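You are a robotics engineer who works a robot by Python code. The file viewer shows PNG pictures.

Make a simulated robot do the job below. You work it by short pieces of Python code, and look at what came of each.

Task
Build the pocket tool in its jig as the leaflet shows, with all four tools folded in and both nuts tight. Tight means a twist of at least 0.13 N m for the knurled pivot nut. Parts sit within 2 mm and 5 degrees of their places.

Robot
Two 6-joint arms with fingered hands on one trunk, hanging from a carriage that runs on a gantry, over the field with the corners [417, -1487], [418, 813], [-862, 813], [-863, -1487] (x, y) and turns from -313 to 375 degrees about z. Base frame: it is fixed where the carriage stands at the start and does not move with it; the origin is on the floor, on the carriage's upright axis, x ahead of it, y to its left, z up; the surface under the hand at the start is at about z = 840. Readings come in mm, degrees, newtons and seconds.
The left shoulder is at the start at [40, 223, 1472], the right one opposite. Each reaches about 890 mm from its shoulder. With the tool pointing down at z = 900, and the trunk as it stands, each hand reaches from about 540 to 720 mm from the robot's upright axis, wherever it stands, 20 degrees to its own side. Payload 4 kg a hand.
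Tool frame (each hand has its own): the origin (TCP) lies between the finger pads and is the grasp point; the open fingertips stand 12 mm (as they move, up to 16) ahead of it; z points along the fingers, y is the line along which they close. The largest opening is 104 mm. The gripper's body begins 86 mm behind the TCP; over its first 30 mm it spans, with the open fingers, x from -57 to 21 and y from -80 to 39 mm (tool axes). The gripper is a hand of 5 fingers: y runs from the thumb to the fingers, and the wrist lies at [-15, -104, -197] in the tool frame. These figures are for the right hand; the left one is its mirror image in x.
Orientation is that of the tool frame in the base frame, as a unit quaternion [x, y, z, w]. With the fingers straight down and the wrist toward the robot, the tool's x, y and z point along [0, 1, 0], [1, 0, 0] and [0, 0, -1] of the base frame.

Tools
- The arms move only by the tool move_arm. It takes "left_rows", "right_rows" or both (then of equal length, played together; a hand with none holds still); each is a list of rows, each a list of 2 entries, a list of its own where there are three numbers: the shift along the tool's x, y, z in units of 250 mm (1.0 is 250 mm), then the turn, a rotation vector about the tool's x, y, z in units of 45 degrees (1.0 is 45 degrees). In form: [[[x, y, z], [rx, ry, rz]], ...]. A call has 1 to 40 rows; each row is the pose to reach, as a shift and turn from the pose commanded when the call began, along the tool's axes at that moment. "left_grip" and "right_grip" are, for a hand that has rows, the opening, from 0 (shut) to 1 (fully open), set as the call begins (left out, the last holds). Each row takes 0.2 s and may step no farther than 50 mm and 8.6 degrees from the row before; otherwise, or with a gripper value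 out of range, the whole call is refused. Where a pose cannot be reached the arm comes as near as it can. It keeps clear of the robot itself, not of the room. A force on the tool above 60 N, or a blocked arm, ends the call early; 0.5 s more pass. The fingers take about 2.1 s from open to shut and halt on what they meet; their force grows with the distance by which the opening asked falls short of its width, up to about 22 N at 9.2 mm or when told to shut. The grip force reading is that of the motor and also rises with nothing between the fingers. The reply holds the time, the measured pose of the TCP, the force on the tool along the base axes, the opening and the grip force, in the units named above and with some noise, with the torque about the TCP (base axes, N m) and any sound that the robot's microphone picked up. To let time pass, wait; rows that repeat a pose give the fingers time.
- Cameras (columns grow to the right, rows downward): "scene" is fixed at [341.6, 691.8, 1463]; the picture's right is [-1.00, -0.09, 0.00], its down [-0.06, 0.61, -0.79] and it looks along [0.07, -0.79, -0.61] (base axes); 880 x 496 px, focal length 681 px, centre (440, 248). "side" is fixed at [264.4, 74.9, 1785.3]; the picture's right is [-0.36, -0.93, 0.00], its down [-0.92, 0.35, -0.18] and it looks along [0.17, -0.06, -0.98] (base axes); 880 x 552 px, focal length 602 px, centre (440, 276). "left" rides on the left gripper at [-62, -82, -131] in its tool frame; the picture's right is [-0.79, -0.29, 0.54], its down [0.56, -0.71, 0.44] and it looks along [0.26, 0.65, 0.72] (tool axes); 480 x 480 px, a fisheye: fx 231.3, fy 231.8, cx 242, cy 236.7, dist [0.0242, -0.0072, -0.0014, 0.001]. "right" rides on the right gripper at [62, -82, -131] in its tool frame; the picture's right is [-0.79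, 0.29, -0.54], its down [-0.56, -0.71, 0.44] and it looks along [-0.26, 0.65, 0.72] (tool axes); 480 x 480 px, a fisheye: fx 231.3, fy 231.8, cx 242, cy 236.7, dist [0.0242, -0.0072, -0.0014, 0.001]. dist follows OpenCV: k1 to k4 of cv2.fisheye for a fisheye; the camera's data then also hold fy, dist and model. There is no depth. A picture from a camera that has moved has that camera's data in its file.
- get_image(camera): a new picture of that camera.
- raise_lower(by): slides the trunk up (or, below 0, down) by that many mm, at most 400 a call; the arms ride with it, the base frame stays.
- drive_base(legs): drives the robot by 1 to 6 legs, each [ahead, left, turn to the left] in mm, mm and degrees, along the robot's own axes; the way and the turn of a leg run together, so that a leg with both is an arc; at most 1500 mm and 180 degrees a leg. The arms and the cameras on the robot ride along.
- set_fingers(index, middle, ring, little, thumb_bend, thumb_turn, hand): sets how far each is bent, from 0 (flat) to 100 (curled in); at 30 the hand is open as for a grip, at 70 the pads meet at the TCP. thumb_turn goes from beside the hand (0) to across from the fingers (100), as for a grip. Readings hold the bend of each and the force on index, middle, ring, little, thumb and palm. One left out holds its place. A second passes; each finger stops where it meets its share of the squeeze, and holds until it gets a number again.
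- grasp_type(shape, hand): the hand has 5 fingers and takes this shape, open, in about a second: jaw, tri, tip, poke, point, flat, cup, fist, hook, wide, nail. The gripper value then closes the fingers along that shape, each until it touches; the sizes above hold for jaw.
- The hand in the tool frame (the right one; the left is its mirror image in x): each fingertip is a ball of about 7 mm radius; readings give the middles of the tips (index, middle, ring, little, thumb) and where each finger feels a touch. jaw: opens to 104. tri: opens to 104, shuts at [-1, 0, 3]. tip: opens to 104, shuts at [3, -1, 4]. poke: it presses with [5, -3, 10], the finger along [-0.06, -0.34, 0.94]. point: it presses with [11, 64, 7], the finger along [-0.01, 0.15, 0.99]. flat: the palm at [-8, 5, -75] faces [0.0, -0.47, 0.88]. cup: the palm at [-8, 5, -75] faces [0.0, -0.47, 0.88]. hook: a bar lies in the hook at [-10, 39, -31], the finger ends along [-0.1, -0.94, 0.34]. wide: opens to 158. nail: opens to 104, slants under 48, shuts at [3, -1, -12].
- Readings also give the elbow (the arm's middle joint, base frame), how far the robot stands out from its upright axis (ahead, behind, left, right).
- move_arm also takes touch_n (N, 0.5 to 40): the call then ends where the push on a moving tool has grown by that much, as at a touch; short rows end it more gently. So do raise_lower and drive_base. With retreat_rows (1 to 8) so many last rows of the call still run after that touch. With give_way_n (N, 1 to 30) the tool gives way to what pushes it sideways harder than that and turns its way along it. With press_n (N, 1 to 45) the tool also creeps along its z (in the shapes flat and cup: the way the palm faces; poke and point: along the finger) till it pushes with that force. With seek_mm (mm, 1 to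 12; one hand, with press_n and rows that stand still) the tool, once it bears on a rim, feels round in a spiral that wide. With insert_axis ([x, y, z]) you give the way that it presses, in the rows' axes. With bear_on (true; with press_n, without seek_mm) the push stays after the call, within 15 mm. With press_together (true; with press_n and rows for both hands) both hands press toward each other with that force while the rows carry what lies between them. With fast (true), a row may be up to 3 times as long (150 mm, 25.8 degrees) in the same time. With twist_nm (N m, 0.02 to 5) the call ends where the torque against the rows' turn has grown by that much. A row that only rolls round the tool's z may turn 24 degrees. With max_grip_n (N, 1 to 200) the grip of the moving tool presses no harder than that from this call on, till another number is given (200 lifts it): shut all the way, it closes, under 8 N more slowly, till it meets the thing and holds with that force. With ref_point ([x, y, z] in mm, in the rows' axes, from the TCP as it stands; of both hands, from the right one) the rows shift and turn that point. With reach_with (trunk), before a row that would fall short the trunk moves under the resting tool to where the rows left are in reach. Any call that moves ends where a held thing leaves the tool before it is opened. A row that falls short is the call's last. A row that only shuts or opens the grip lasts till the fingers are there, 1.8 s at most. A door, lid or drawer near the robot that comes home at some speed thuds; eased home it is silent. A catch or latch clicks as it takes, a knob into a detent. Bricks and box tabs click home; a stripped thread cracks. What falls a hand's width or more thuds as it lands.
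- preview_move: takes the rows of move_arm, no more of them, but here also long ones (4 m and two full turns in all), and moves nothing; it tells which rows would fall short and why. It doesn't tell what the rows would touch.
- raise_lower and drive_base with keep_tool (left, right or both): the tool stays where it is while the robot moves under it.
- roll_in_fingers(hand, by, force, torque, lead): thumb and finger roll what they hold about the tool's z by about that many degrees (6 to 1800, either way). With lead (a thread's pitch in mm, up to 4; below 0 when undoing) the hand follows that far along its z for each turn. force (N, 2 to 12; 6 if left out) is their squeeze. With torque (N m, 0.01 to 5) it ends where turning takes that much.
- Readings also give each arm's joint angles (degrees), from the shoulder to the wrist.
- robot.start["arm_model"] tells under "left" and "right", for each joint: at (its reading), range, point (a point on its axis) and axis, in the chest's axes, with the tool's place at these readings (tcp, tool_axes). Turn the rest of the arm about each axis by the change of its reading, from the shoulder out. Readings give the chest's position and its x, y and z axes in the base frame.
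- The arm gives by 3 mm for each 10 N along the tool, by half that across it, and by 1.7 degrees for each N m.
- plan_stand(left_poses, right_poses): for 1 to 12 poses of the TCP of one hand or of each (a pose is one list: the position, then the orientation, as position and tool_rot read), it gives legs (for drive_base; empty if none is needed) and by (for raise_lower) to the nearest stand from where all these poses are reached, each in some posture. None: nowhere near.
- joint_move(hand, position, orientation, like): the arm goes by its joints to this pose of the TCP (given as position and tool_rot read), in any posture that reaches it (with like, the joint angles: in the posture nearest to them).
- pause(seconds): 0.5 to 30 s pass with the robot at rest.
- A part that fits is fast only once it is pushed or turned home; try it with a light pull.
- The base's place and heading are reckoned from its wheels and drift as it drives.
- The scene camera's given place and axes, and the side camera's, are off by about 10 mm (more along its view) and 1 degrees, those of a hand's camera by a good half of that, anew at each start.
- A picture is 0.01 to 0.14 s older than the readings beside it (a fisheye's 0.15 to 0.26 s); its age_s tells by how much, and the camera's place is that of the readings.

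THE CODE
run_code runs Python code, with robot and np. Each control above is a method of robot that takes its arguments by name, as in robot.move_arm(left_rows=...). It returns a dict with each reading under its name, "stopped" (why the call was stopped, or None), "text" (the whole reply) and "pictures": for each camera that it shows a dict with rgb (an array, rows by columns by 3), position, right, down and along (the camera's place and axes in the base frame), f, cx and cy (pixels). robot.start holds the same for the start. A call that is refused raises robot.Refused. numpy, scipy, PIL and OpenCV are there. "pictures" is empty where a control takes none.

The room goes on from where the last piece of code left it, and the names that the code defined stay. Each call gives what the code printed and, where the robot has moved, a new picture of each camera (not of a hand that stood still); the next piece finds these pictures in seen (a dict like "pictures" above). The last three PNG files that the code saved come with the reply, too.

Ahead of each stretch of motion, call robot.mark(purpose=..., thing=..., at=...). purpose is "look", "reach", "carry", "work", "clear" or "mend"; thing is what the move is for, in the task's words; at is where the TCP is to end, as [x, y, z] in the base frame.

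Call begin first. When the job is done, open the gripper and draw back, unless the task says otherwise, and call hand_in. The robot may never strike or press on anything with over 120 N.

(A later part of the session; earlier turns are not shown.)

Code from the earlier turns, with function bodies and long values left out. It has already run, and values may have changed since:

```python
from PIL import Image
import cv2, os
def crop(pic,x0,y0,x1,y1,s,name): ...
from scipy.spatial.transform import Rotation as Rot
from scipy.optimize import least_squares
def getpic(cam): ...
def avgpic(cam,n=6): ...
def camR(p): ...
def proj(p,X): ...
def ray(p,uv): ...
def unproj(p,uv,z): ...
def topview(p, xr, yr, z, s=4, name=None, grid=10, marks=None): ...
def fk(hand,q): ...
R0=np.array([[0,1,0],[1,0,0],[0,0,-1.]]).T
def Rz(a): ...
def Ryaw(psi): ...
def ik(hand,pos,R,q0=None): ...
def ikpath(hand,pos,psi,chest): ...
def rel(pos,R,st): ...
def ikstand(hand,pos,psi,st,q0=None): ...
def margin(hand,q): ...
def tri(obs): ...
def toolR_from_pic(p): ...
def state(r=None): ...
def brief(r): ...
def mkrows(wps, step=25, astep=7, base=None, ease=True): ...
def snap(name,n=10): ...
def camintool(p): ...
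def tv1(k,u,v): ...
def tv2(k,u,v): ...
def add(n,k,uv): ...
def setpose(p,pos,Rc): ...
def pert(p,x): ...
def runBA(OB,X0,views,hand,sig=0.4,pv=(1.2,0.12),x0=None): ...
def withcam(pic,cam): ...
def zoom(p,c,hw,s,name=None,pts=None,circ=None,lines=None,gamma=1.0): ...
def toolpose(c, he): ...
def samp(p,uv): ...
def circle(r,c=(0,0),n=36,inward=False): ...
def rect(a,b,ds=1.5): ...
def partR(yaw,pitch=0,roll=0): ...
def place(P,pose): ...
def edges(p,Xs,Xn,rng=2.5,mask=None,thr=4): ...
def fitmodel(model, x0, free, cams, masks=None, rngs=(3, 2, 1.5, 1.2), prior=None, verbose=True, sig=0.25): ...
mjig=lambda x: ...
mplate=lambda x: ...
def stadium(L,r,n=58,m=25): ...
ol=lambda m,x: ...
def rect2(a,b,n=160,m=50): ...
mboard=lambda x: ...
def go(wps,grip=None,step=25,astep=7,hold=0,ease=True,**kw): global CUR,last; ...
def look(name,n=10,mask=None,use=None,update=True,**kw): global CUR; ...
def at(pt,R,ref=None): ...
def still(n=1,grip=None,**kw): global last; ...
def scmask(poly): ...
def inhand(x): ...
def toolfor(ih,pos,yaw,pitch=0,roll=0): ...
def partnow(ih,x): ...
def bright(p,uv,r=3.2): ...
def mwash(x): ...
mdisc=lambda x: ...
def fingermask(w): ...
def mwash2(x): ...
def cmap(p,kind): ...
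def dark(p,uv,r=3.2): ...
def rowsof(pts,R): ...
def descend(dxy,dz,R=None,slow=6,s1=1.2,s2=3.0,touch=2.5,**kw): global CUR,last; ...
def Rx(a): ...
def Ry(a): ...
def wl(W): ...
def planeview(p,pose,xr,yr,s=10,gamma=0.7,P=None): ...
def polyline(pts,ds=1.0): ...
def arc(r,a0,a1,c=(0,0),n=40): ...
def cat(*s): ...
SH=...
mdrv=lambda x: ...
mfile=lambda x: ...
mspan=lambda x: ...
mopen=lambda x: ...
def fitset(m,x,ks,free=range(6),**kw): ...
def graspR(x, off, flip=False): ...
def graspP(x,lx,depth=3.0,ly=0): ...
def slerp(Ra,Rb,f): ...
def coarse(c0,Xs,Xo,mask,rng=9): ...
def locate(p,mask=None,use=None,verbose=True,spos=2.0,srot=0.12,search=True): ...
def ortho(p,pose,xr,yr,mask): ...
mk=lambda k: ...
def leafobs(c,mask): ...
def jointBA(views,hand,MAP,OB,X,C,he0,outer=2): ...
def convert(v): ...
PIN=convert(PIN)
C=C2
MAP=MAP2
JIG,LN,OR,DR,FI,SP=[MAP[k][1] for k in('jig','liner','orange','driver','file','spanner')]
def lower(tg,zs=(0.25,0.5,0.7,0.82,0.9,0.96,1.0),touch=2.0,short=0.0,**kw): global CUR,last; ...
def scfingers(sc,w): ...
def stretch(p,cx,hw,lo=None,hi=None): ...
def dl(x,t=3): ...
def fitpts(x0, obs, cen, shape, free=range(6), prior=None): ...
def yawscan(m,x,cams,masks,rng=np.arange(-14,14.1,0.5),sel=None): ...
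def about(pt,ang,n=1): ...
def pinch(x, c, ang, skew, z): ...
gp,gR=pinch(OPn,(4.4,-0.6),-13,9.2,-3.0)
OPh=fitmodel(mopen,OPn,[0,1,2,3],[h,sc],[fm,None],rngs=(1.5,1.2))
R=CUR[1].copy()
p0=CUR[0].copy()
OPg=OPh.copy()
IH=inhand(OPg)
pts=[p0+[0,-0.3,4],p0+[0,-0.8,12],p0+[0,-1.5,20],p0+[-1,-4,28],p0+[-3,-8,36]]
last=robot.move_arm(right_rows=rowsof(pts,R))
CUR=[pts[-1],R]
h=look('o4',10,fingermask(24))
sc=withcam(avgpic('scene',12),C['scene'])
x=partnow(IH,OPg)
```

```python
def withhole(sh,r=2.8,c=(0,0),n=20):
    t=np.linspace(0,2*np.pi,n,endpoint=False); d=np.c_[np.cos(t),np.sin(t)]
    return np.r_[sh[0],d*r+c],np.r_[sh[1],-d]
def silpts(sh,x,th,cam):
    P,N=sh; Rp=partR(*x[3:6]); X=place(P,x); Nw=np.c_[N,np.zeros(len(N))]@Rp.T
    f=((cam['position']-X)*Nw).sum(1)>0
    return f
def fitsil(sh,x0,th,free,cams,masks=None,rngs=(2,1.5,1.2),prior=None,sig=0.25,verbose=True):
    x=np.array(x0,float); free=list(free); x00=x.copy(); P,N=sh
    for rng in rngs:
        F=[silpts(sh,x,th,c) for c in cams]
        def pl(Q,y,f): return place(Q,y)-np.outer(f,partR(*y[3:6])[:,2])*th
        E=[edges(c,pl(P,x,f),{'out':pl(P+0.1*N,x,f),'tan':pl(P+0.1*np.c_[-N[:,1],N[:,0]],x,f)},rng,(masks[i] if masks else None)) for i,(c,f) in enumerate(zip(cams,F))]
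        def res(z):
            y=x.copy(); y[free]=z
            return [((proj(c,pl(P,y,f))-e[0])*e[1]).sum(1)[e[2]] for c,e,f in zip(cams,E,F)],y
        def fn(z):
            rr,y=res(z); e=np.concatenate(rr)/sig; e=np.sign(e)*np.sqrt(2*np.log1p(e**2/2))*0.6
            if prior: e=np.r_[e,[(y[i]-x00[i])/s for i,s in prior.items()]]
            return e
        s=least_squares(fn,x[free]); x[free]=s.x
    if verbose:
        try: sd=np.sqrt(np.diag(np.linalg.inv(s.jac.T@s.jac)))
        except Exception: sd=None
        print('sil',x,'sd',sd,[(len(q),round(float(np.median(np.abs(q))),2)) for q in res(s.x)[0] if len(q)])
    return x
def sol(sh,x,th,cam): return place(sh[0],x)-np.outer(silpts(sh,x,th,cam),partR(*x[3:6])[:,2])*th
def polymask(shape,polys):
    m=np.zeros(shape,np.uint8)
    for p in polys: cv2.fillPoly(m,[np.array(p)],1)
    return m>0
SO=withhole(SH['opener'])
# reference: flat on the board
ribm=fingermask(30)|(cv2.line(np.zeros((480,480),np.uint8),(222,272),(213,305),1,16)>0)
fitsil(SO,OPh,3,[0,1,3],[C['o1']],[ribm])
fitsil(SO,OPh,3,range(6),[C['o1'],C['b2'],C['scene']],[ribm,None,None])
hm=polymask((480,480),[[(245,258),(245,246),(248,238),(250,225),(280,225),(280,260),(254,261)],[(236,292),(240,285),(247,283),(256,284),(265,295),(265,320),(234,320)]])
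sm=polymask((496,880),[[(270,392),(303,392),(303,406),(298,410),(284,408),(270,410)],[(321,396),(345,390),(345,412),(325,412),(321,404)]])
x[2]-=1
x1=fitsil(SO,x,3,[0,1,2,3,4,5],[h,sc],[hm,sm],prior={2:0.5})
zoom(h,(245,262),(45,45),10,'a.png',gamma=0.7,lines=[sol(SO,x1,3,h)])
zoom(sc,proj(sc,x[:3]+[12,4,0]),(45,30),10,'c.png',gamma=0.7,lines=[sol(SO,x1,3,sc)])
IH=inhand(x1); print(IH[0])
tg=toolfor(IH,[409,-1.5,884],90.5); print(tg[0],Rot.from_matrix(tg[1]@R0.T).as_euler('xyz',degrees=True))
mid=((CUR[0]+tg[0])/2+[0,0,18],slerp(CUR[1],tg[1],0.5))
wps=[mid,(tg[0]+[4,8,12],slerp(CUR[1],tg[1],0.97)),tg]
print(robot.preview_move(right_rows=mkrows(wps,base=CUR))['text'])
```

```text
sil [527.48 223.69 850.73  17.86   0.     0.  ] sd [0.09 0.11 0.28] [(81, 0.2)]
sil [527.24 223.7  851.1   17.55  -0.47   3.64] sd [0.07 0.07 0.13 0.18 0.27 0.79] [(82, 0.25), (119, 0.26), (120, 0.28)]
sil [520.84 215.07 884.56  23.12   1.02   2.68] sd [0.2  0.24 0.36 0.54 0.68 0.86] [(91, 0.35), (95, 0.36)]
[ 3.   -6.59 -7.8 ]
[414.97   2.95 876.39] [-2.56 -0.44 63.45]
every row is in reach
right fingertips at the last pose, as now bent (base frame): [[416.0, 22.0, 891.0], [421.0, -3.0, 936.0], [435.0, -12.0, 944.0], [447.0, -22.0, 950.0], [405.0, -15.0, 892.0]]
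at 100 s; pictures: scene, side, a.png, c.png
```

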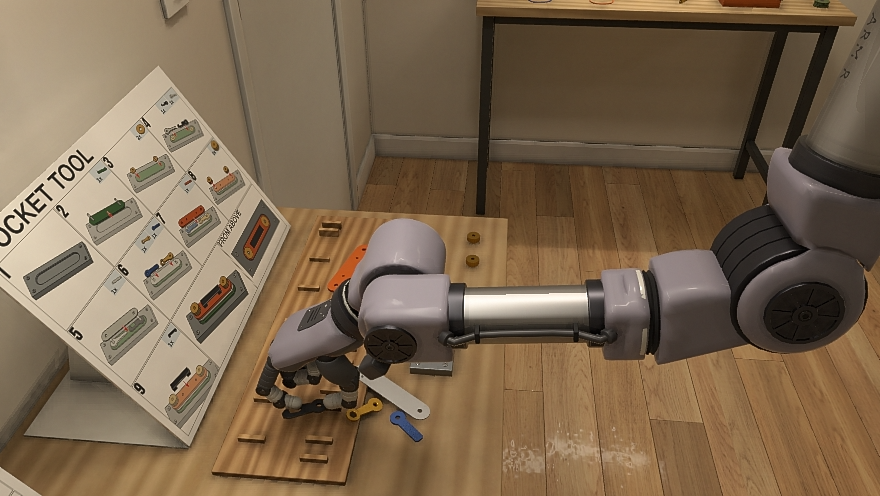

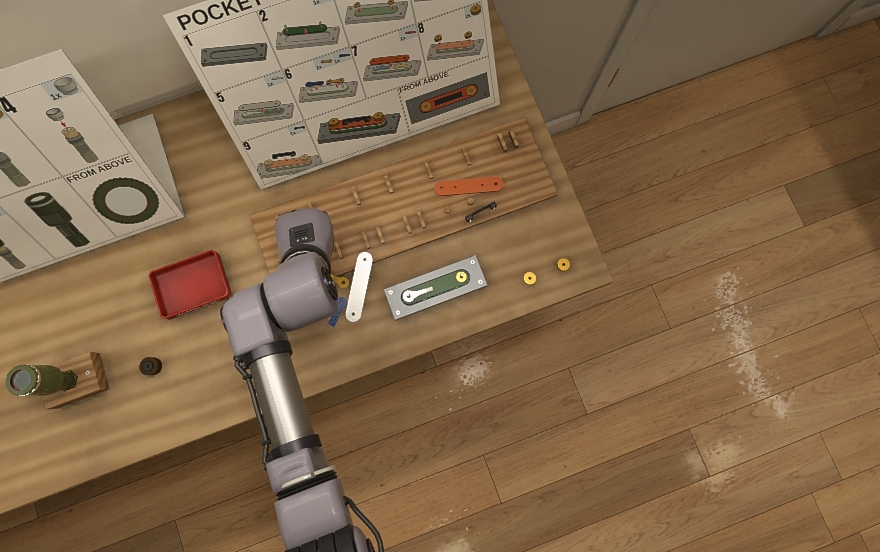

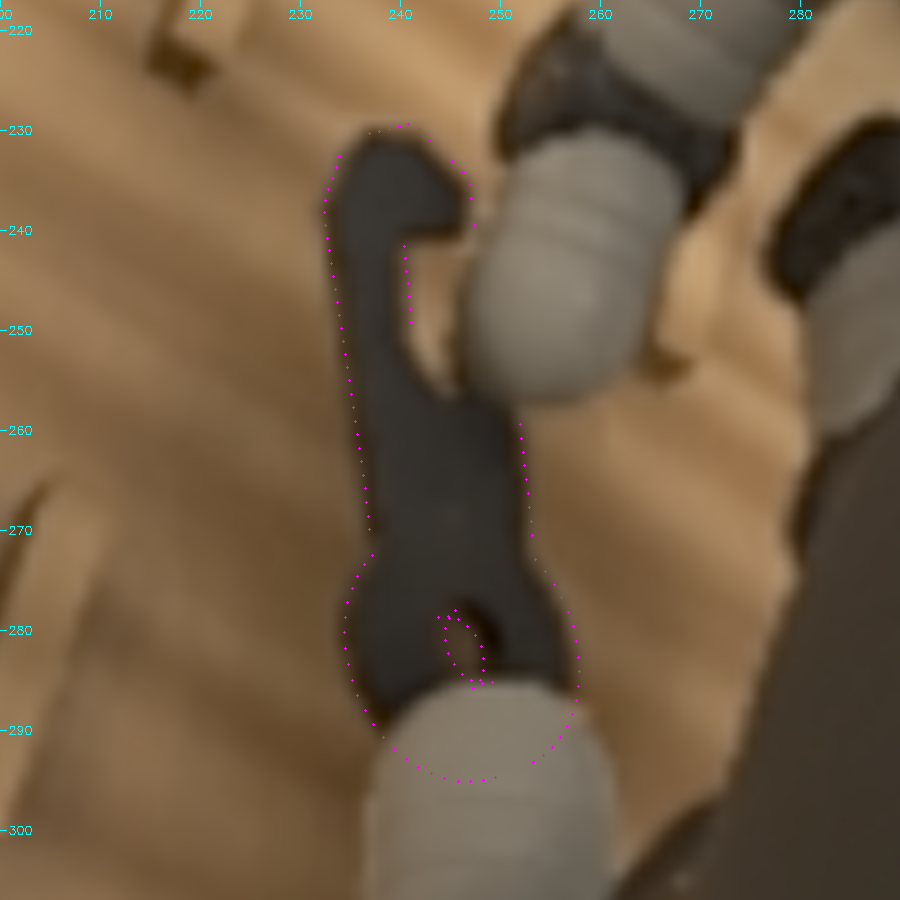

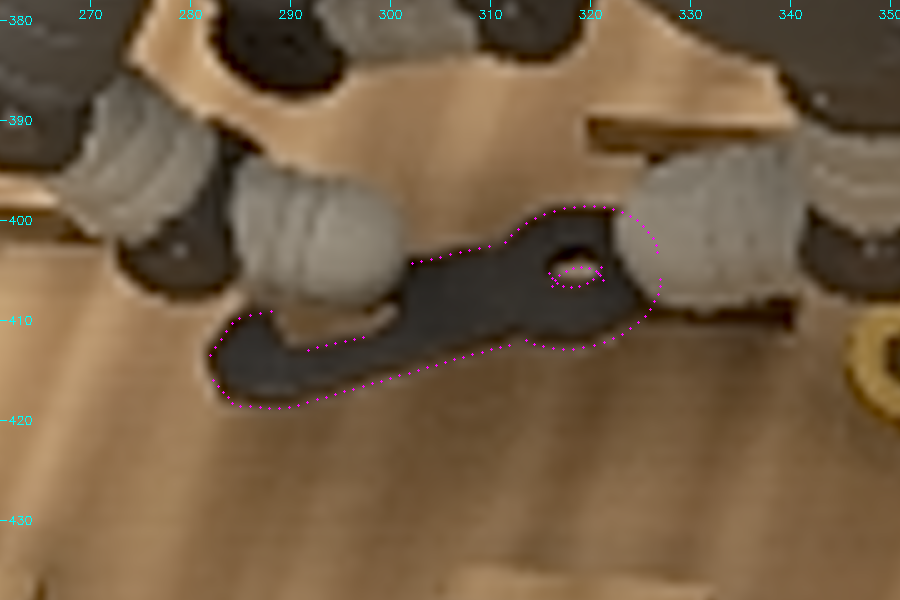

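```python
x1=x.copy(); x1[2]=883.8; x1[4:6]=0
x1=fitsil(SO,x1,2.0,[0,1,3],[h,sc],[hm,sm])
IH=inhand(x1); print(IH[0])
tg=toolfor(IH,[409,-1.5,881.5],90.5)
mid=((CUR[0]+tg[0])/2+[0,0,20],slerp(CUR[1],tg[1],0.5))
wps=[mid,(tg[0]+[3,6,18],slerp(CUR[1],tg[1],0.98)),(tg[0]+[0,0,8],tg[1]),tg]
go(wps,step=25,astep=7)
h=look('o5',12,fingermask(24)); print(CUR[0]+CUR[1]@PIN)
sc=withcam(avgpic('scene',12),C['scene'])
x=partnow(IH,OPg); print(x)
zoom(h,(240,265),(45,45),10,'a.png',gamma=0.7,lines=[sol(SO,x,2,h)],pts=[[409,-1.5,872.3]])
zoom(sc,proj(sc,x[:3]+[0,12,-8]),(45,35),10,'c.png',gamma=0.7,lines=[sol(SO,x,2,sc)],pts=[[409,-1.5,872.3]])
```

```text
sil [521.47 215.06 883.8   22.32   0.     0.  ] sd [0.1  0.08 0.23] [(89, 0.58), (97, 0.18)]
[ 3.03 -5.96 -7.04]
t 101.7 pos [490.6 140.5 891.1] rpy [-0.16  0.03 18.96] F [-0.1, -1.0, -0.2]  T [0.04, 0.0, -0.01] w 8.5 gf 0.1 ff [0.0, 0.0, 0.0, 0.0, 0.1, 0.0] stopped stopped in row 6 (right hand): the held thing left the tool; the commanded pose is now the measured one
   tips [7.2, 9.1, -11.8] [1.0, -12.5, -12.6] q [-1.6, 10.6, 0.0, 91.8, 24.3, -55.5, -23.5]
   >> right joints allow a turn about the tool's z of: [190.0, -150.0]
   >> stopped in row 6 (right hand): the held thing left the tool; the commanded pose is now the measured one
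loc d [ 0.52  0.36  0.12 -0.09  0.11  0.14] sd [0.21 0.24 0.16] n 962 med 0.18 tool [491.29 140.74 891.76] [-0.12  0.15 19.01]
   seen - expected [ 76.99 138.16  17.31] [ -0.5   -0.07 -45.24]
[487.47 145.13 895.67]
[484.67 141.68 898.82  45.26  -0.42  -0.24]
at 102 s; pictures: scene, right, side, a.png, c.png
```

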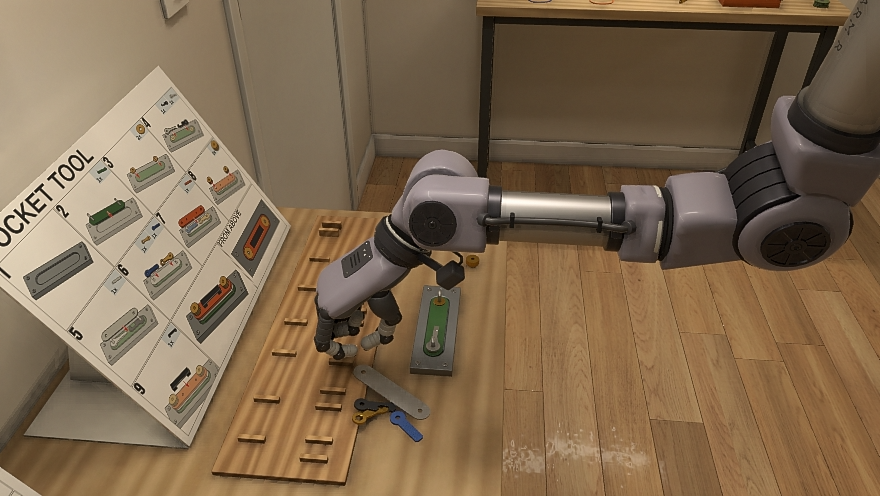

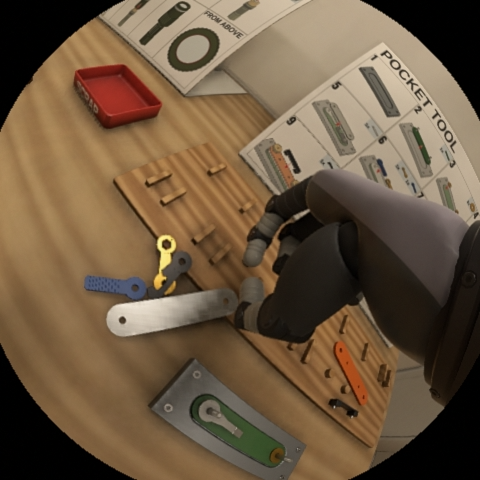

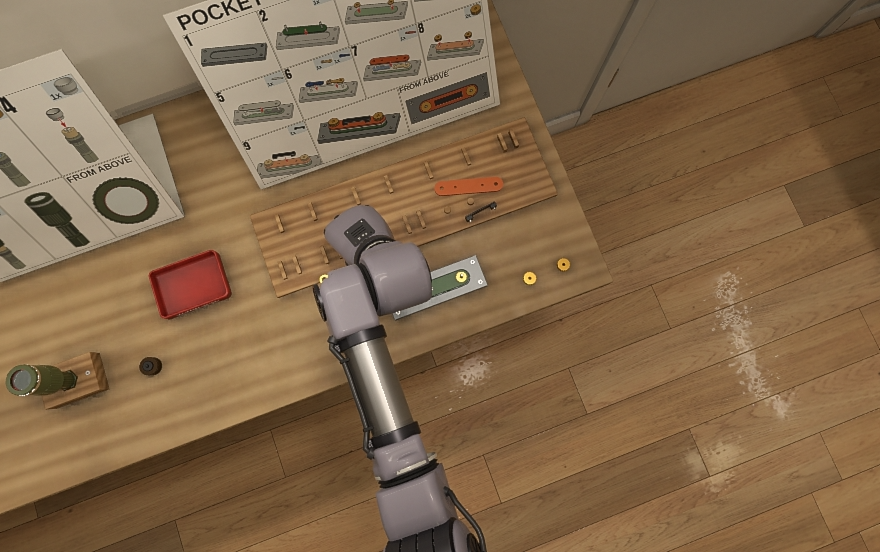

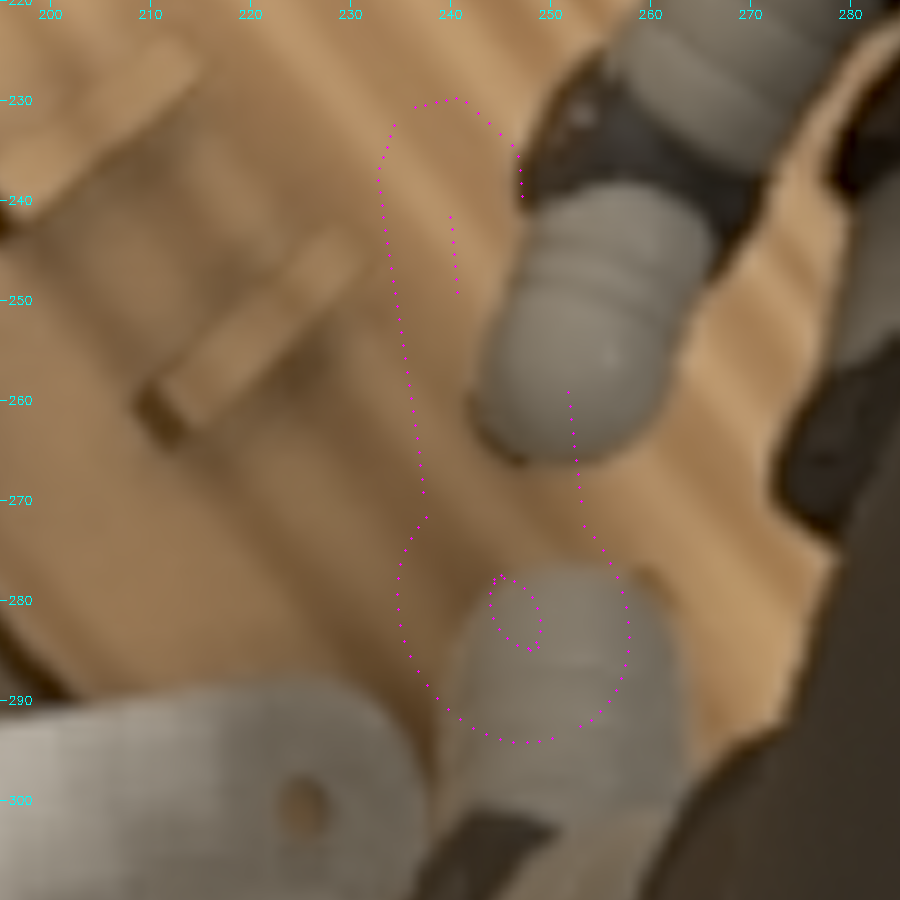

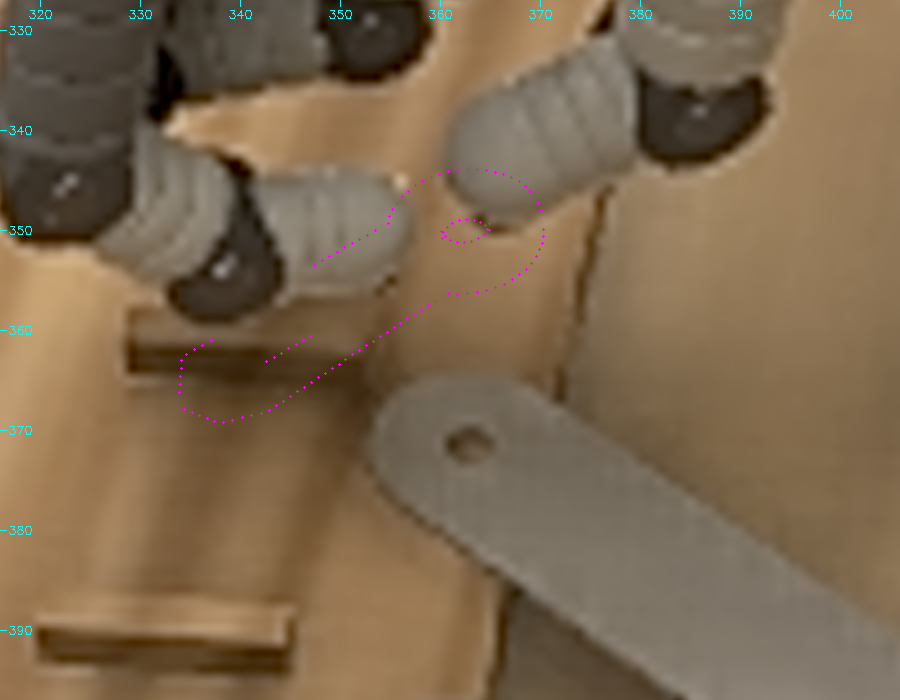

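```python
zoom(h,(150,278),(80,55),6,'a.png',gamma=0.7,lines=[ol(mspan,SP),ol(mfile,FI),ol(mplate,LN)])
zoom(h,(160,272),(45,45),10,'b.png',gamma=0.7)
zoom(sc,(385,410),(45,35),10,'c.png',gamma=0.7)
```

```text
at 102 s; pictures: a.png, b.png, c.png
```

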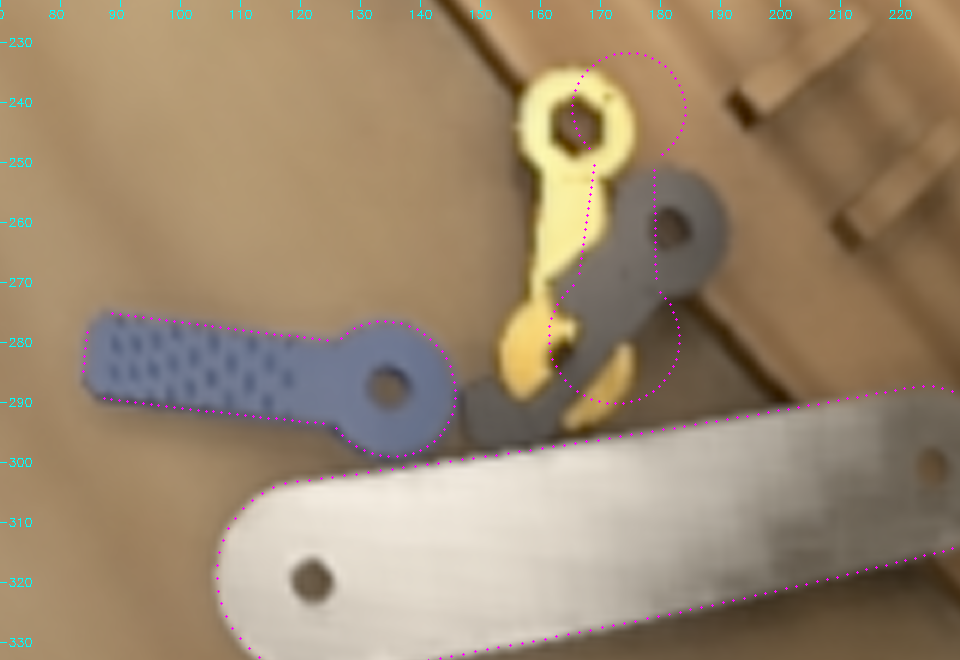

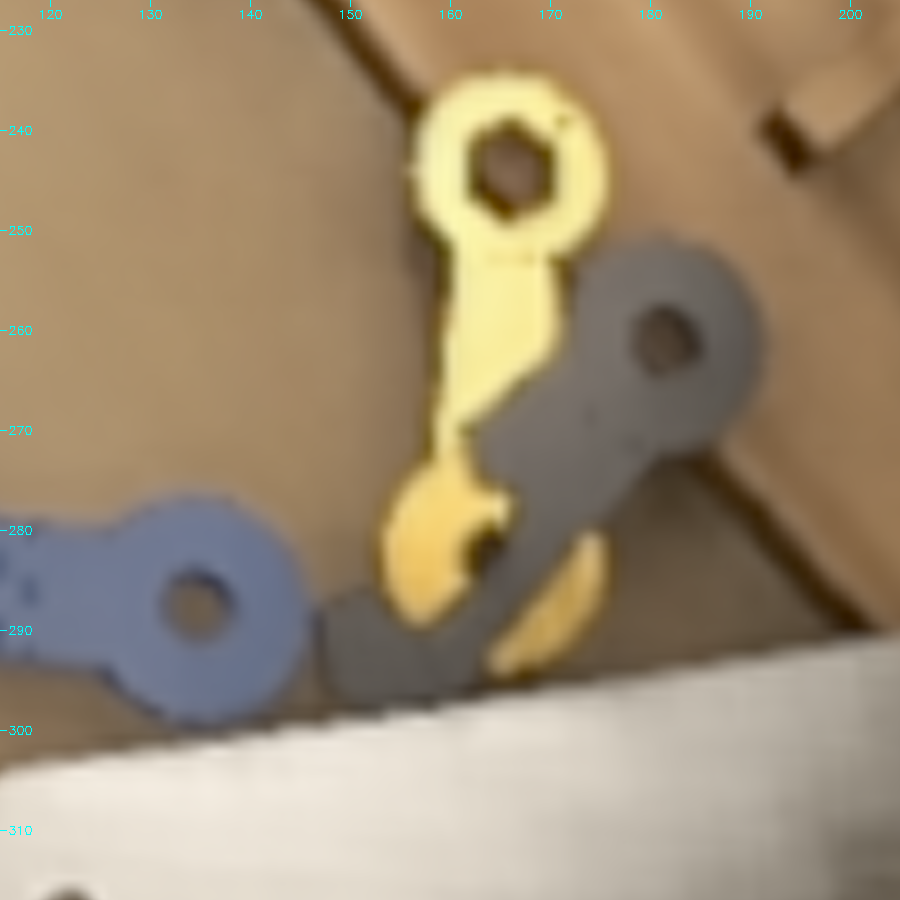

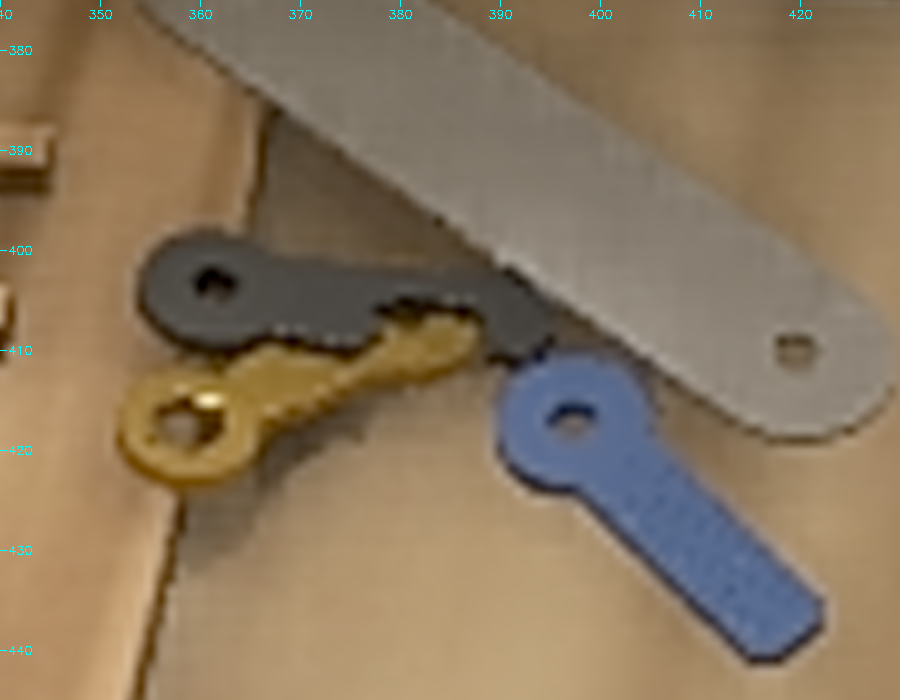

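```python
MAP.pop('spanner',None)
h=look('o6',16,fingermask(9)); sc=withcam(avgpic('scene',20),C['scene']); C['sc_o6']=sc
for n,uh,us in [('op hole',(181.5,261),(361.3,403.3)),('op tip',(147,290),(394.5,410)),('sp hex',(166,244),(358.5,417.2)),('file hole',(134.8,287.5),(397.2,416.8))]:
    print(n,tri([(h,uh),(sc,us)]))
Xh=tri([(h,(181.5,261)),(sc,(361.3,403.3))]); Xt=tri([(h,(147,290)),(sc,(394.5,410))]); d=Xt-Xh
OP3=np.array([*Xh,np.degrees(np.arctan2(d[1],d[0])),np.degrees(np.arcsin(d[2]/np.linalg.norm(d))),0])
SO=withhole(SH['opener'])
OP3=fitmodel(lambda x:SO,OP3,range(6),[h,sc],rngs=(2.5,2,1.5,1.2))
zoom(h,(165,272),(35,35),13,'a.png',gamma=0.7,lines=[place(SO[0],OP3)])
zoom(sc,(375,408),(30,22),15,'c.png',gamma=0.7,lines=[place(SO[0],OP3)])
print(np.round(SH['spanner'][0][::3],1).tolist())
```

```text
loc d [ 0.48  0.32  0.06 -0.08  0.1   0.15] sd [0.21 0.24 0.17] n 919 med 0.17 tool [491.26 140.76 891.82] [-0.14  0.15 19.01]
   seen - expected [-0.03  0.02  0.05] [-0.02 -0.01 -0.  ]
op hole [481.54 182.67 852.45]
op tip [443.78 182.85 845.64]
sp hex [481.17 201.91 851.36]
file hole [438.92 190.41 842.89]
fit [481.28 182.75 852.45 185.7  -13.7   -5.59] sd [0.09 0.07 0.13 0.24 0.45 0.79] [(118, 0.24), (119, 0.17)]
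[[6.7, 6.0], [4.1, 8.0], [0.9, 9.0], [-2.4, 8.7], [-5.4, 7.2], [-7.6, 4.7], [-8.8, 1.7], [-8.8, -1.7], [-7.6, -4.7], [-5.4, -7.2], [-2.4, -8.7], [0.9, -9.0], [4.1, -8.0], [6.7, -6.0], [10.5, -5.2], [13.5, -5.0], [16.5, -4.8], [19.5, -4.5], [22.5, -4.3], [26.6, -5.9], [29.5, -7.6], [32.8, -8.0], [36.0, -6.9], [38.5, -4.7], [39.8, -1.7], [39.8, 1.7], [38.5, 4.7], [36.0, 6.9], [32.8, 8.0], [29.5, 7.6], [26.6, 5.9], [22.5, 4.3], [19.5, 4.5], [16.5, 4.8], [13.5, 5.0], [10.5, 5.2]]
at 102 s; pictures: a.png, c.png
```

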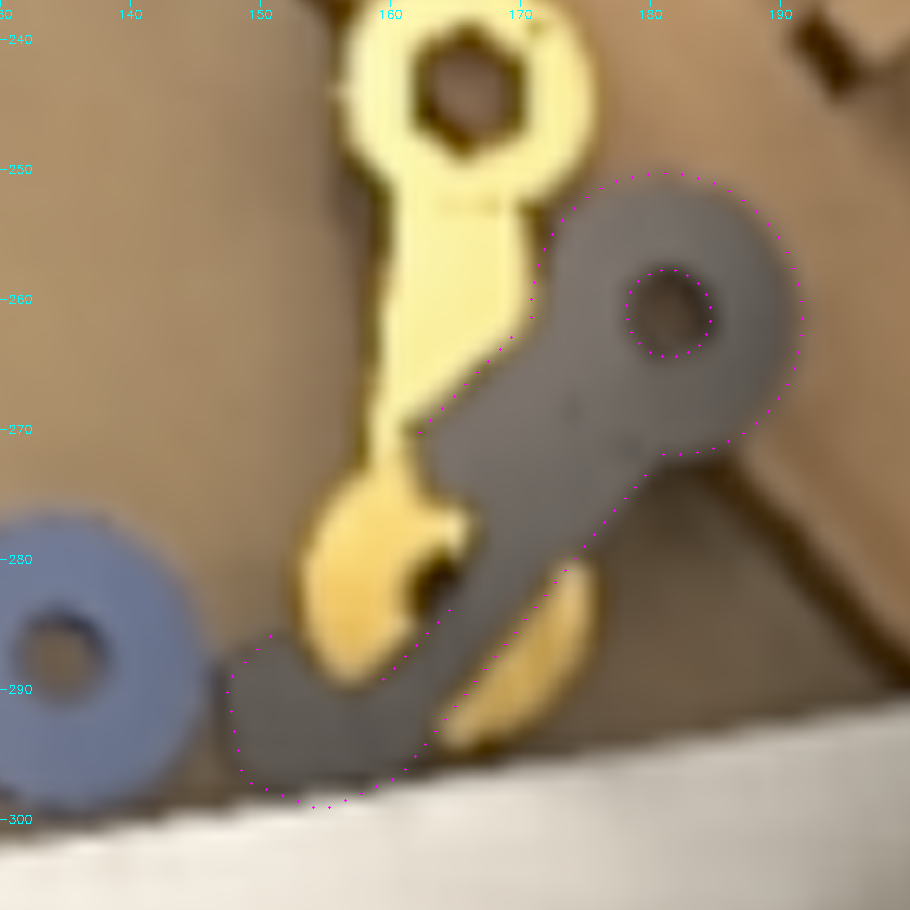

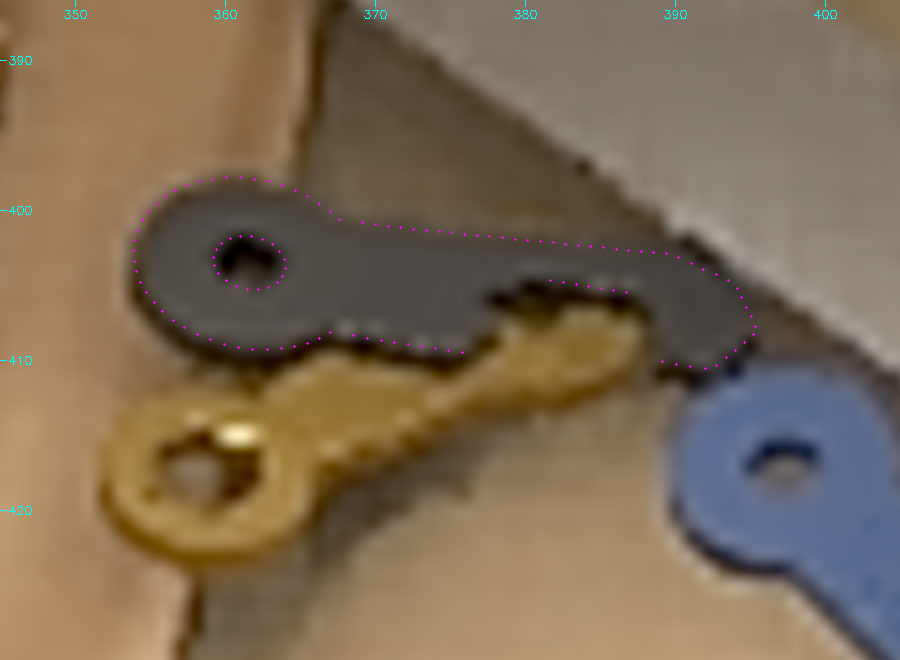

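```python
SS=withhole(SH['spanner'])
def pm(cam,sh,x,grow=1):
    m=np.zeros(cam['rgb'].shape[:2],np.uint8); u=proj(cam,place(sh[0]+sh[1]*0,x)); 
    hull=cv2.convexHull(np.round(u).astype(np.int32)); cv2.fillPoly(m,[hull],1)
    return cv2.dilate(m,np.ones((2*grow+1,2*grow+1),np.uint8))>0
Xh=tri([(h,(165,282)),(sc,(381,405.5))]); Xt=np.array([481.17,201.91,851.36]); print(Xh)
SP2=np.array([458.5,181,843.5,43,14,-14]); 
SP2=fitmodel(lambda x:SH['spanner'],SP2,range(6),[h,sc],[pm(h,SH['opener'],OP3,0),pm(sc,SH['opener'],OP3,0)],rngs=(3,2.5,2,1.5,1.2))
zoom(h,(165,265),(35,35),13,'a.png',gamma=0.7,lines=[place(SH['spanner'][0],SP2)])
import matplotlib; matplotlib.use('Agg')
import matplotlib.pyplot as plt
def plan(parts,name,xl,yl,extra=None):
    fig,ax=plt.subplots(figsize=(10,10))
    for P_,col in parts:
        ax.plot(P_[:,1],P_[:,0],'.',c=col,ms=3)
        for q in P_[::9]: 
            if xl[0]<q[0]<xl[1] and yl[0]<q[1]<yl[1]: ax.text(q[1],q[0],'%.1f'%(q[2]-800),fontsize=7,color=col)
    ax.axhline(481.9,c='brown')
    if extra: extra(ax)
    ax.set_xlim(yl[1],yl[0]); ax.set_ylim(*xl); ax.set_aspect('equal'); ax.grid(); fig.savefig(name,dpi=90,bbox_inches='tight'); plt.close(fig)
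plan([(place(SO[0],OP3),'k'),(place(SS[0],SP2),'goldenrod'),(ol(mfile,FI),'b'),(ol(mplate,LN),'gray')],'b.png',(410,520),(130,240))
```

```text
[459.97 178.49 846.41]
fit [460.47 178.32 844.55  49.36  12.88  -3.86] sd [0.19 0.08 0.34 0.36 0.64 1.1 ] [(72, 0.13), (66, 0.11)]
Traceback (most recent call last):
  File "code93", line 10, in <module>
    import matplotlib; matplotlib.use('Agg')
    ^^^^^^^^^^^^^^^^^
ModuleNotFoundError: No module named 'matplotlib'
at 102 s; pictures: a.png
```

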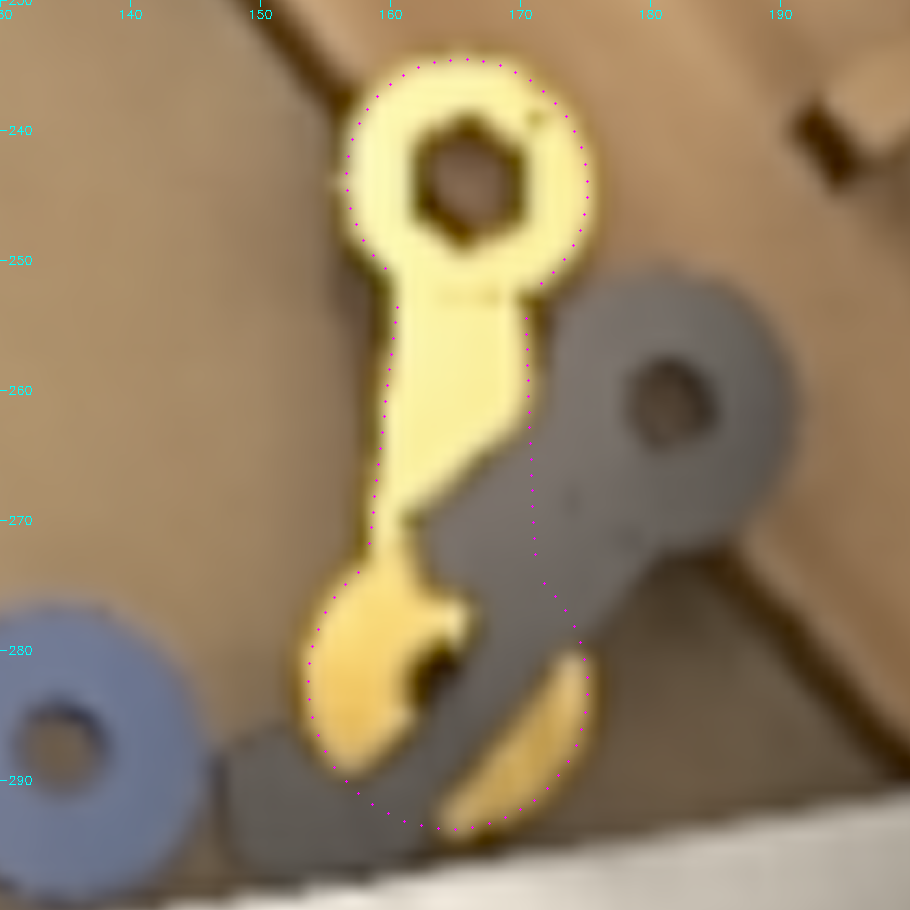

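```python
def plan(parts,name,xl,yl,s=9,circ=()):
    W=int((yl[1]-yl[0])*s); H=int((xl[1]-xl[0])*s); im=np.full((H,W,3),255,np.uint8)
    T=lambda q:(int((yl[1]-q[1])*s),int((xl[1]-q[0])*s))
    for xx in range(int(np.ceil(xl[0]/10)*10),int(xl[1]),10): cv2.line(im,T((xx,yl[0])),T((xx,yl[1])),(230,230,230),1); cv2.putText(im,str(xx),(2,T((xx,0))[1]),0,0.4,(0,0,0),1)
    for yy in range(int(np.ceil(yl[0]/10)*10),int(yl[1]),10): cv2.line(im,T((xl[0],yy)),T((xl[1],yy)),(230,230,230),1); cv2.putText(im,str(yy),(T((0,yy))[0],12),0,0.4,(0,0,0),1)
    cv2.line(im,T((481.9,yl[0])),T((481.9,yl[1])),(150,80,0),1)
    for P_,col in parts:
        for q in P_: cv2.circle(im,T(q),2,col,-1)
        for q in P_[::9]: cv2.putText(im,'%.1f'%(q[2]-800),T(q),0,0.4,col,1)
    for q,r,col in circ: cv2.circle(im,T(q),int(r*s),col,1); cv2.putText(im,'%.1f'%(q[2]-800),T(q),0,0.4,col,1)
    Image.fromarray(im).save(name)
plan([(place(SO[0],OP3),(0,0,0)),(place(SS[0],SP2),(200,140,0)),(ol(mfile,FI),(0,0,255)),(ol(mplate,LN),(128,128,128))],'b.png',(415,520),(130,240))
```

```text
at 102 s; pictures: b.png
```

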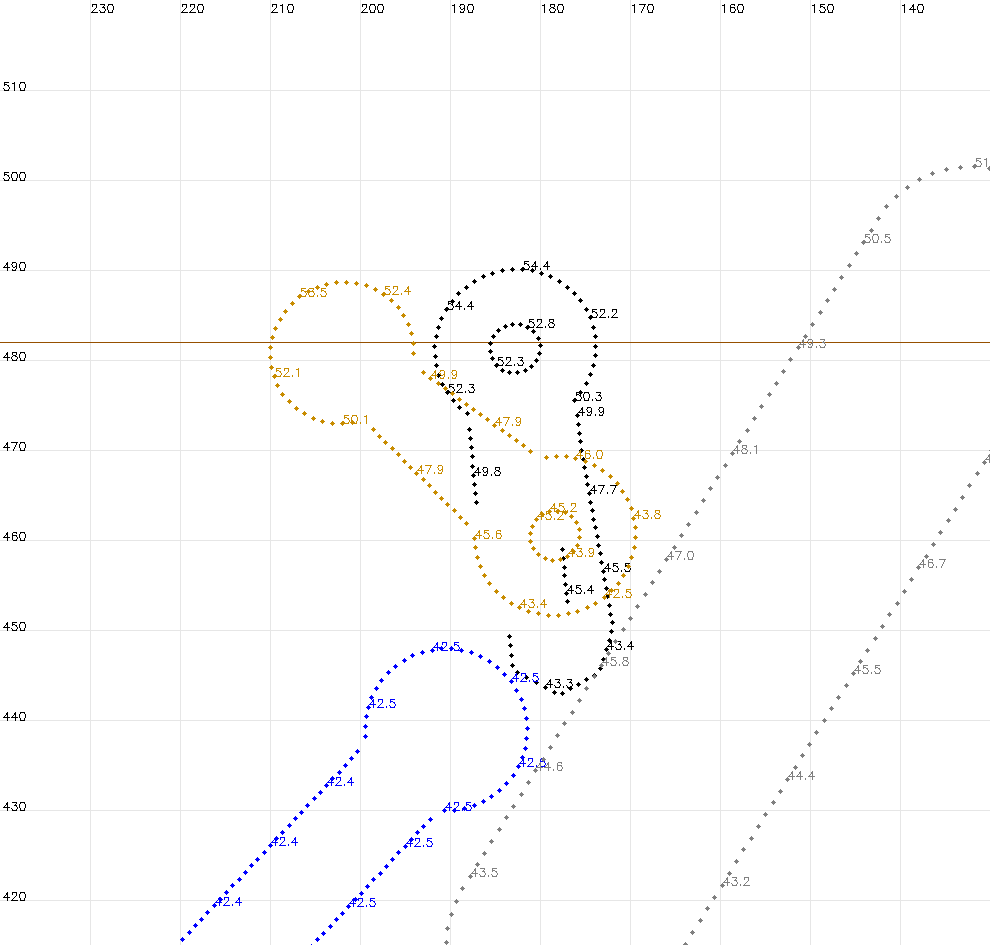

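```python
def fillpts(sh,x,step=1.0):
    P=sh[0]; lo=P.min(0); hi=P.max(0); g=np.stack(np.meshgrid(np.arange(lo[0],hi[0],step),np.arange(lo[1],hi[1],step)),-1).reshape(-1,2)
    d=np.linalg.norm(g[:,None]-P[None],axis=2); k=d.argmin(1); ins=((g-P[k])*sh[1][k]).sum(1)<0
    return place(np.r_[g[ins],P],x)
def ribpts(a,b,w=3,z=853):
    A=unproj(sc,np.array(a,float),z); B=unproj(sc,np.array(b,float),z); t=np.linspace(0,1,32)[:,None]
    return np.concatenate([A+t*(B-A)+[0,dy,0] for dy in np.linspace(-w,w,7)])
RIBS=np.concatenate([ribpts(*r) for r in [((316,404),(341,405)),((318,388),(345,388.5)),((329,359),(353,360)),((332,346),(357,347))]])
print(RIBS[::224],RIBS[31::224])
def handspheres(w):
    # in my tool frame, for reading w; (centre, radius, name)
    g=w/2+3.5; ic=np.array([PIN[0]+3.2,PIN[1]+g+4.5,PIN[2]-7.6]); tc=np.array([PIN[0]-3.2,PIN[1]-g-4.5,PIN[2]-7.9])
    dip=ic+[5.5,18,-4]; pip=dip+[5,12,-25]; ip=tc+[-1.8,-20,0]; mcp=ip+[-1,-5,-30]
    S=[]
    for a,b,r0,r1,n in [(ic,dip,7,7.8,'index'),(dip,pip,7.8,9,'indexmid'),(tc,ip,7.5,8,'thumb'),(ip,mcp,8,10,'thumbprox'),(np.array([-6,28,-29.]),np.array([-9,0,-31.]),8,8,'middle'),(np.array([-26,20,-36.]),np.array([-26,-6,-36.]),8,8,'ring')]:
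        for t in np.linspace(0,1,8): S.append((a+(b-a)*t,r0+(r1-r0)*t,n))
    nails=[]
    for c,d in [(ic,np.array([-0.29,-0.96,0])),(tc,np.array([0.09,1,0]))]:
        l=np.array([d[1],-d[0],0])
        nails.append(np.array([[c[0],c[1],PIN[2]]+d*a+l*b for a in (4.5,1) for b in (-4.5,0,4.5)]))
    return S,nails
def clear(pose,w,obs):
    S,nails=handspheres(w); out={}
    for c,r,n in S:
        X=pose[0]+pose[1]@c
        for k,O in obs.items():
            d=np.linalg.norm(O-X,axis=1).min()-r
            if d<out.get((n,k),4): out[(n,k)]=round(float(d),1)
    for nm,Nn in zip(('inail','tnail'),nails):
        for c in Nn:
            X=pose[0]+pose[1]@c
            for k,O in obs.items():
                s=np.linalg.norm(O[:,:2]-X[:2],axis=1)<0.9
                if s.any():
                    d=X[2]-O[s,2].mean()
                    if d<out.get((nm,k),4): out[(nm,k)]=round(float(d),1)
    return out
gb=np.stack(np.meshgrid(np.arange(482,560,1.),np.arange(100,260,1.)),-1).reshape(-1,2)
OBS={'span':fillpts(SH['spanner'],SP2),'liner':fillpts(mplate(LN),LN),'file':fillpts(SH['file'],FI),'ribs':RIBS,'board':np.c_[gb,np.full(len(gb),847.)],'opener':fillpts(SH['opener'],OP3)}
for ang in (-80,-74,-68):
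  for tilt in (0,3,5):
    gp,gR=pinch(OP3,(0,0),ang,11,-2.6); gR=gR@Rx(-tilt)
    print(ang,tilt,np.round(Rot.from_matrix(gR@R0.T).as_euler('xyz',degrees=True),1),round((gR@[0,-1,0])[2],2),clear(at(gp,gR),18,OBS))
```

```text
[[533.47 185.88 853.  ]
 [536.81 162.06 853.  ]
 [534.21 114.95 853.  ]
 [535.39  92.62 853.  ]] [[504.39 184.62 853.  ]
 [504.83 159.83 853.  ]
 [504.29 113.83 853.  ]
 [503.59  91.4  853.  ]]
-80 0 [-13.7  -5.7  96.1] -0.1 {('index', 'span'): 0.9, ('index', 'opener'): 2.7, ('thumb', 'board'): 0.1, ('thumb', 'opener'): 2.3, ('thumb', 'liner'): -2.9, ('thumbprox', 'liner'): -2.9, ('thumbprox', 'board'): 0.1, ('inail', 'span'): 0.2, ('tnail', 'board'): 1.0}
-80 3 [-13.8  -8.6  96.8] -0.15 {('index', 'span'): 1.7, ('index', 'opener'): 2.9, ('thumb', 'board'): -1.8, ('thumb', 'opener'): 2.2, ('thumb', 'liner'): -4.9, ('thumbprox', 'liner'): -4.9, ('thumbprox', 'board'): -1.8, ('inail', 'span'): 0.8, ('tnail', 'board'): 0.2}
-80 5 [-13.8 -10.5  97.3] -0.18 {('index', 'span'): 2.3, ('index', 'opener'): 3.0, ('thumb', 'board'): -3.1, ('thumb', 'opener'): 2.2, ('thumb', 'liner'): -6.2, ('thumbprox', 'liner'): -6.2, ('thumbprox', 'board'): -3.1, ('inail', 'span'): 1.2, ('tnail', 'board'): -0.4}
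-74 0 [-14.2  -4.2 101.9] -0.07 {('index', 'span'): 0.8, ('index', 'opener'): 2.7, ('thumb', 'board'): 1.1, ('thumb', 'opener'): 2.3, ('thumb', 'liner'): -1.9, ('thumbprox', 'liner'): -1.9, ('thumbprox', 'board'): 1.1, ('inail', 'span'): 0.1, ('tnail', 'board'): 1.4}
-74 3 [-14.2  -7.1 102.6] -0.12 {('index', 'span'): 1.7, ('index', 'opener'): 2.9, ('thumb', 'board'): -0.8, ('thumb', 'opener'): 2.2, ('thumb', 'liner'): -3.5, ('thumbprox', 'liner'): -3.5, ('thumbprox', 'board'): -0.8, ('inail', 'span'): 0.8, ('tnail', 'board'): 0.6}
-74 5 [-14.3  -9.1 103.1] -0.16 {('index', 'span'): 2.3, ('index', 'opener'): 3.0, ('thumb', 'board'): -2.1, ('thumb', 'opener'): 2.2, ('thumb', 'liner'): -4.5, ('thumbprox', 'liner'): -4.5, ('thumbprox', 'board'): -2.1, ('inail', 'span'): 1.2, ('tnail', 'board'): 0.0}
-68 0 [-14.5  -2.7 107.7] -0.05 {('index', 'span'): 0.8, ('index', 'opener'): 2.7, ('thumb', 'board'): 2.1, ('thumb', 'opener'): 2.3, ('thumb', 'liner'): 0.4, ('thumbprox', 'liner'): 0.4, ('thumbprox', 'board'): 2.1, ('inail', 'span'): 0.1, ('tnail', 'board'): 1.8}
-68 3 [-14.6  -5.6 108.5] -0.1 {('index', 'span'): 1.6, ('index', 'opener'): 2.8, ('thumb', 'board'): 0.2, ('thumb', 'opener'): 2.2, ('thumb', 'liner'): -0.9, ('thumbprox', 'liner'): -0.9, ('thumbprox', 'board'): 0.2, ('inail', 'span'): 0.8, ('tnail', 'board'): 1.0}
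-68 5 [-14.6  -7.6 109. ] -0.13 {('index', 'span'): 2.2, ('index', 'opener'): 3.0, ('thumb', 'board'): -1.1, ('thumb', 'opener'): 2.2, ('thumb', 'liner'): -1.5, ('thumbprox', 'liner'): -1.5, ('thumbprox', 'board'): -1.1, ('inail', 'span'): 1.1, ('tnail', 'board'): 0.4}
at 102 s; pictures: none, as the robot has not moved
```

```python
gp,gR=pinch(OP3,(0,0),-68,11,-2.6); gR=gR@Rx(1.5)
gp=gp+gR@[0,-1.3,0]
print(clear(at(gp,gR),20,OBS))
n=-gR[:,2]
wps=[(at(gp+n*40,gR)[0]*0.5+CUR[0]*0.5+[0,0,3],slerp(CUR[1],gR,0.55)),at(gp+n*26,gR),at(gp+n*13,gR)]
pv=robot.preview_move(right_rows=mkrows(wps+[at(gp,gR)],base=CUR,astep=8))['text']; print(pv)
if pv.startswith('every row'):
    robot.mark(purpose='mend',thing='opener (slipped; pick it up again)',at=at(gp,gR)[0].tolist())
    go(wps,grip=20/104,astep=8)
    h=look('o7',12,fingermask(20)); print(CUR[0]+CUR[1]@PIN, gp+n*13)
    sc=withcam(avgpic('scene',12),C['scene'])
    zoom(h,(235,265),(55,55),8,'a.png',gamma=0.7,lines=[place(SO[0],OP3),place(SH['spanner'][0],SP2)])
    zoom(sc,(365,400),(45,35),10,'c.png',gamma=0.7,lines=[place(SO[0],OP3)],pts=[CUR[0]+CUR[1]@PIN])
```

```text
{('index', 'span'): 0.3, ('index', 'opener'): 2.4, ('thumb', 'board'): 3.0, ('thumb', 'liner'): 0.2, ('thumbprox', 'liner'): 0.2, ('thumbprox', 'board'): 3.0, ('inail', 'span'): -0.3, ('tnail', 'board'): 2.2}
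every row is in reach
right fingertips at the last pose, as now bent (base frame): [[477.0, 189.0, 858.0], [487.0, 181.0, 895.0], [501.0, 182.0, 907.0], [515.0, 182.0, 918.0], [487.0, 174.0, 860.0]]
t 105.0 pos [485.2 184.4 860.2] rpy [-14.86  -1.49 107.12] F [-0.4, -0.6, -0.5]  T [-0.01, 0.01, -0.01] w 17.9 gf 0.1 ff [0.1, 0.0, 0.0, 0.0, 0.0, 0.1] stopped None
   tips [7.0, 16.1, -10.9] [1.6, -18.4, -13.2] q [16.2, 12.2, 0.0, 66.7, 52.6, -87.7, -120.6]
   >> right joints allow a turn about the tool's z of: [180.0, -60.0]
loc d [ 0.39  0.95 -1.27 -0.05 -0.13 -0.  ] sd [0.17 0.16 0.13] n 462 med 0.16 tool [485.96 183.08 861.5 ] [-15.06  -1.5  107.1 ]
   seen - expected [ 1.5  -1.49  1.39] [ 0.37 -0.46 -0.26]
[480.68 179.1  863.81] [479.22 180.58 862.49]
at 105 s; pictures: scene, right, side, a.png, c.png
```

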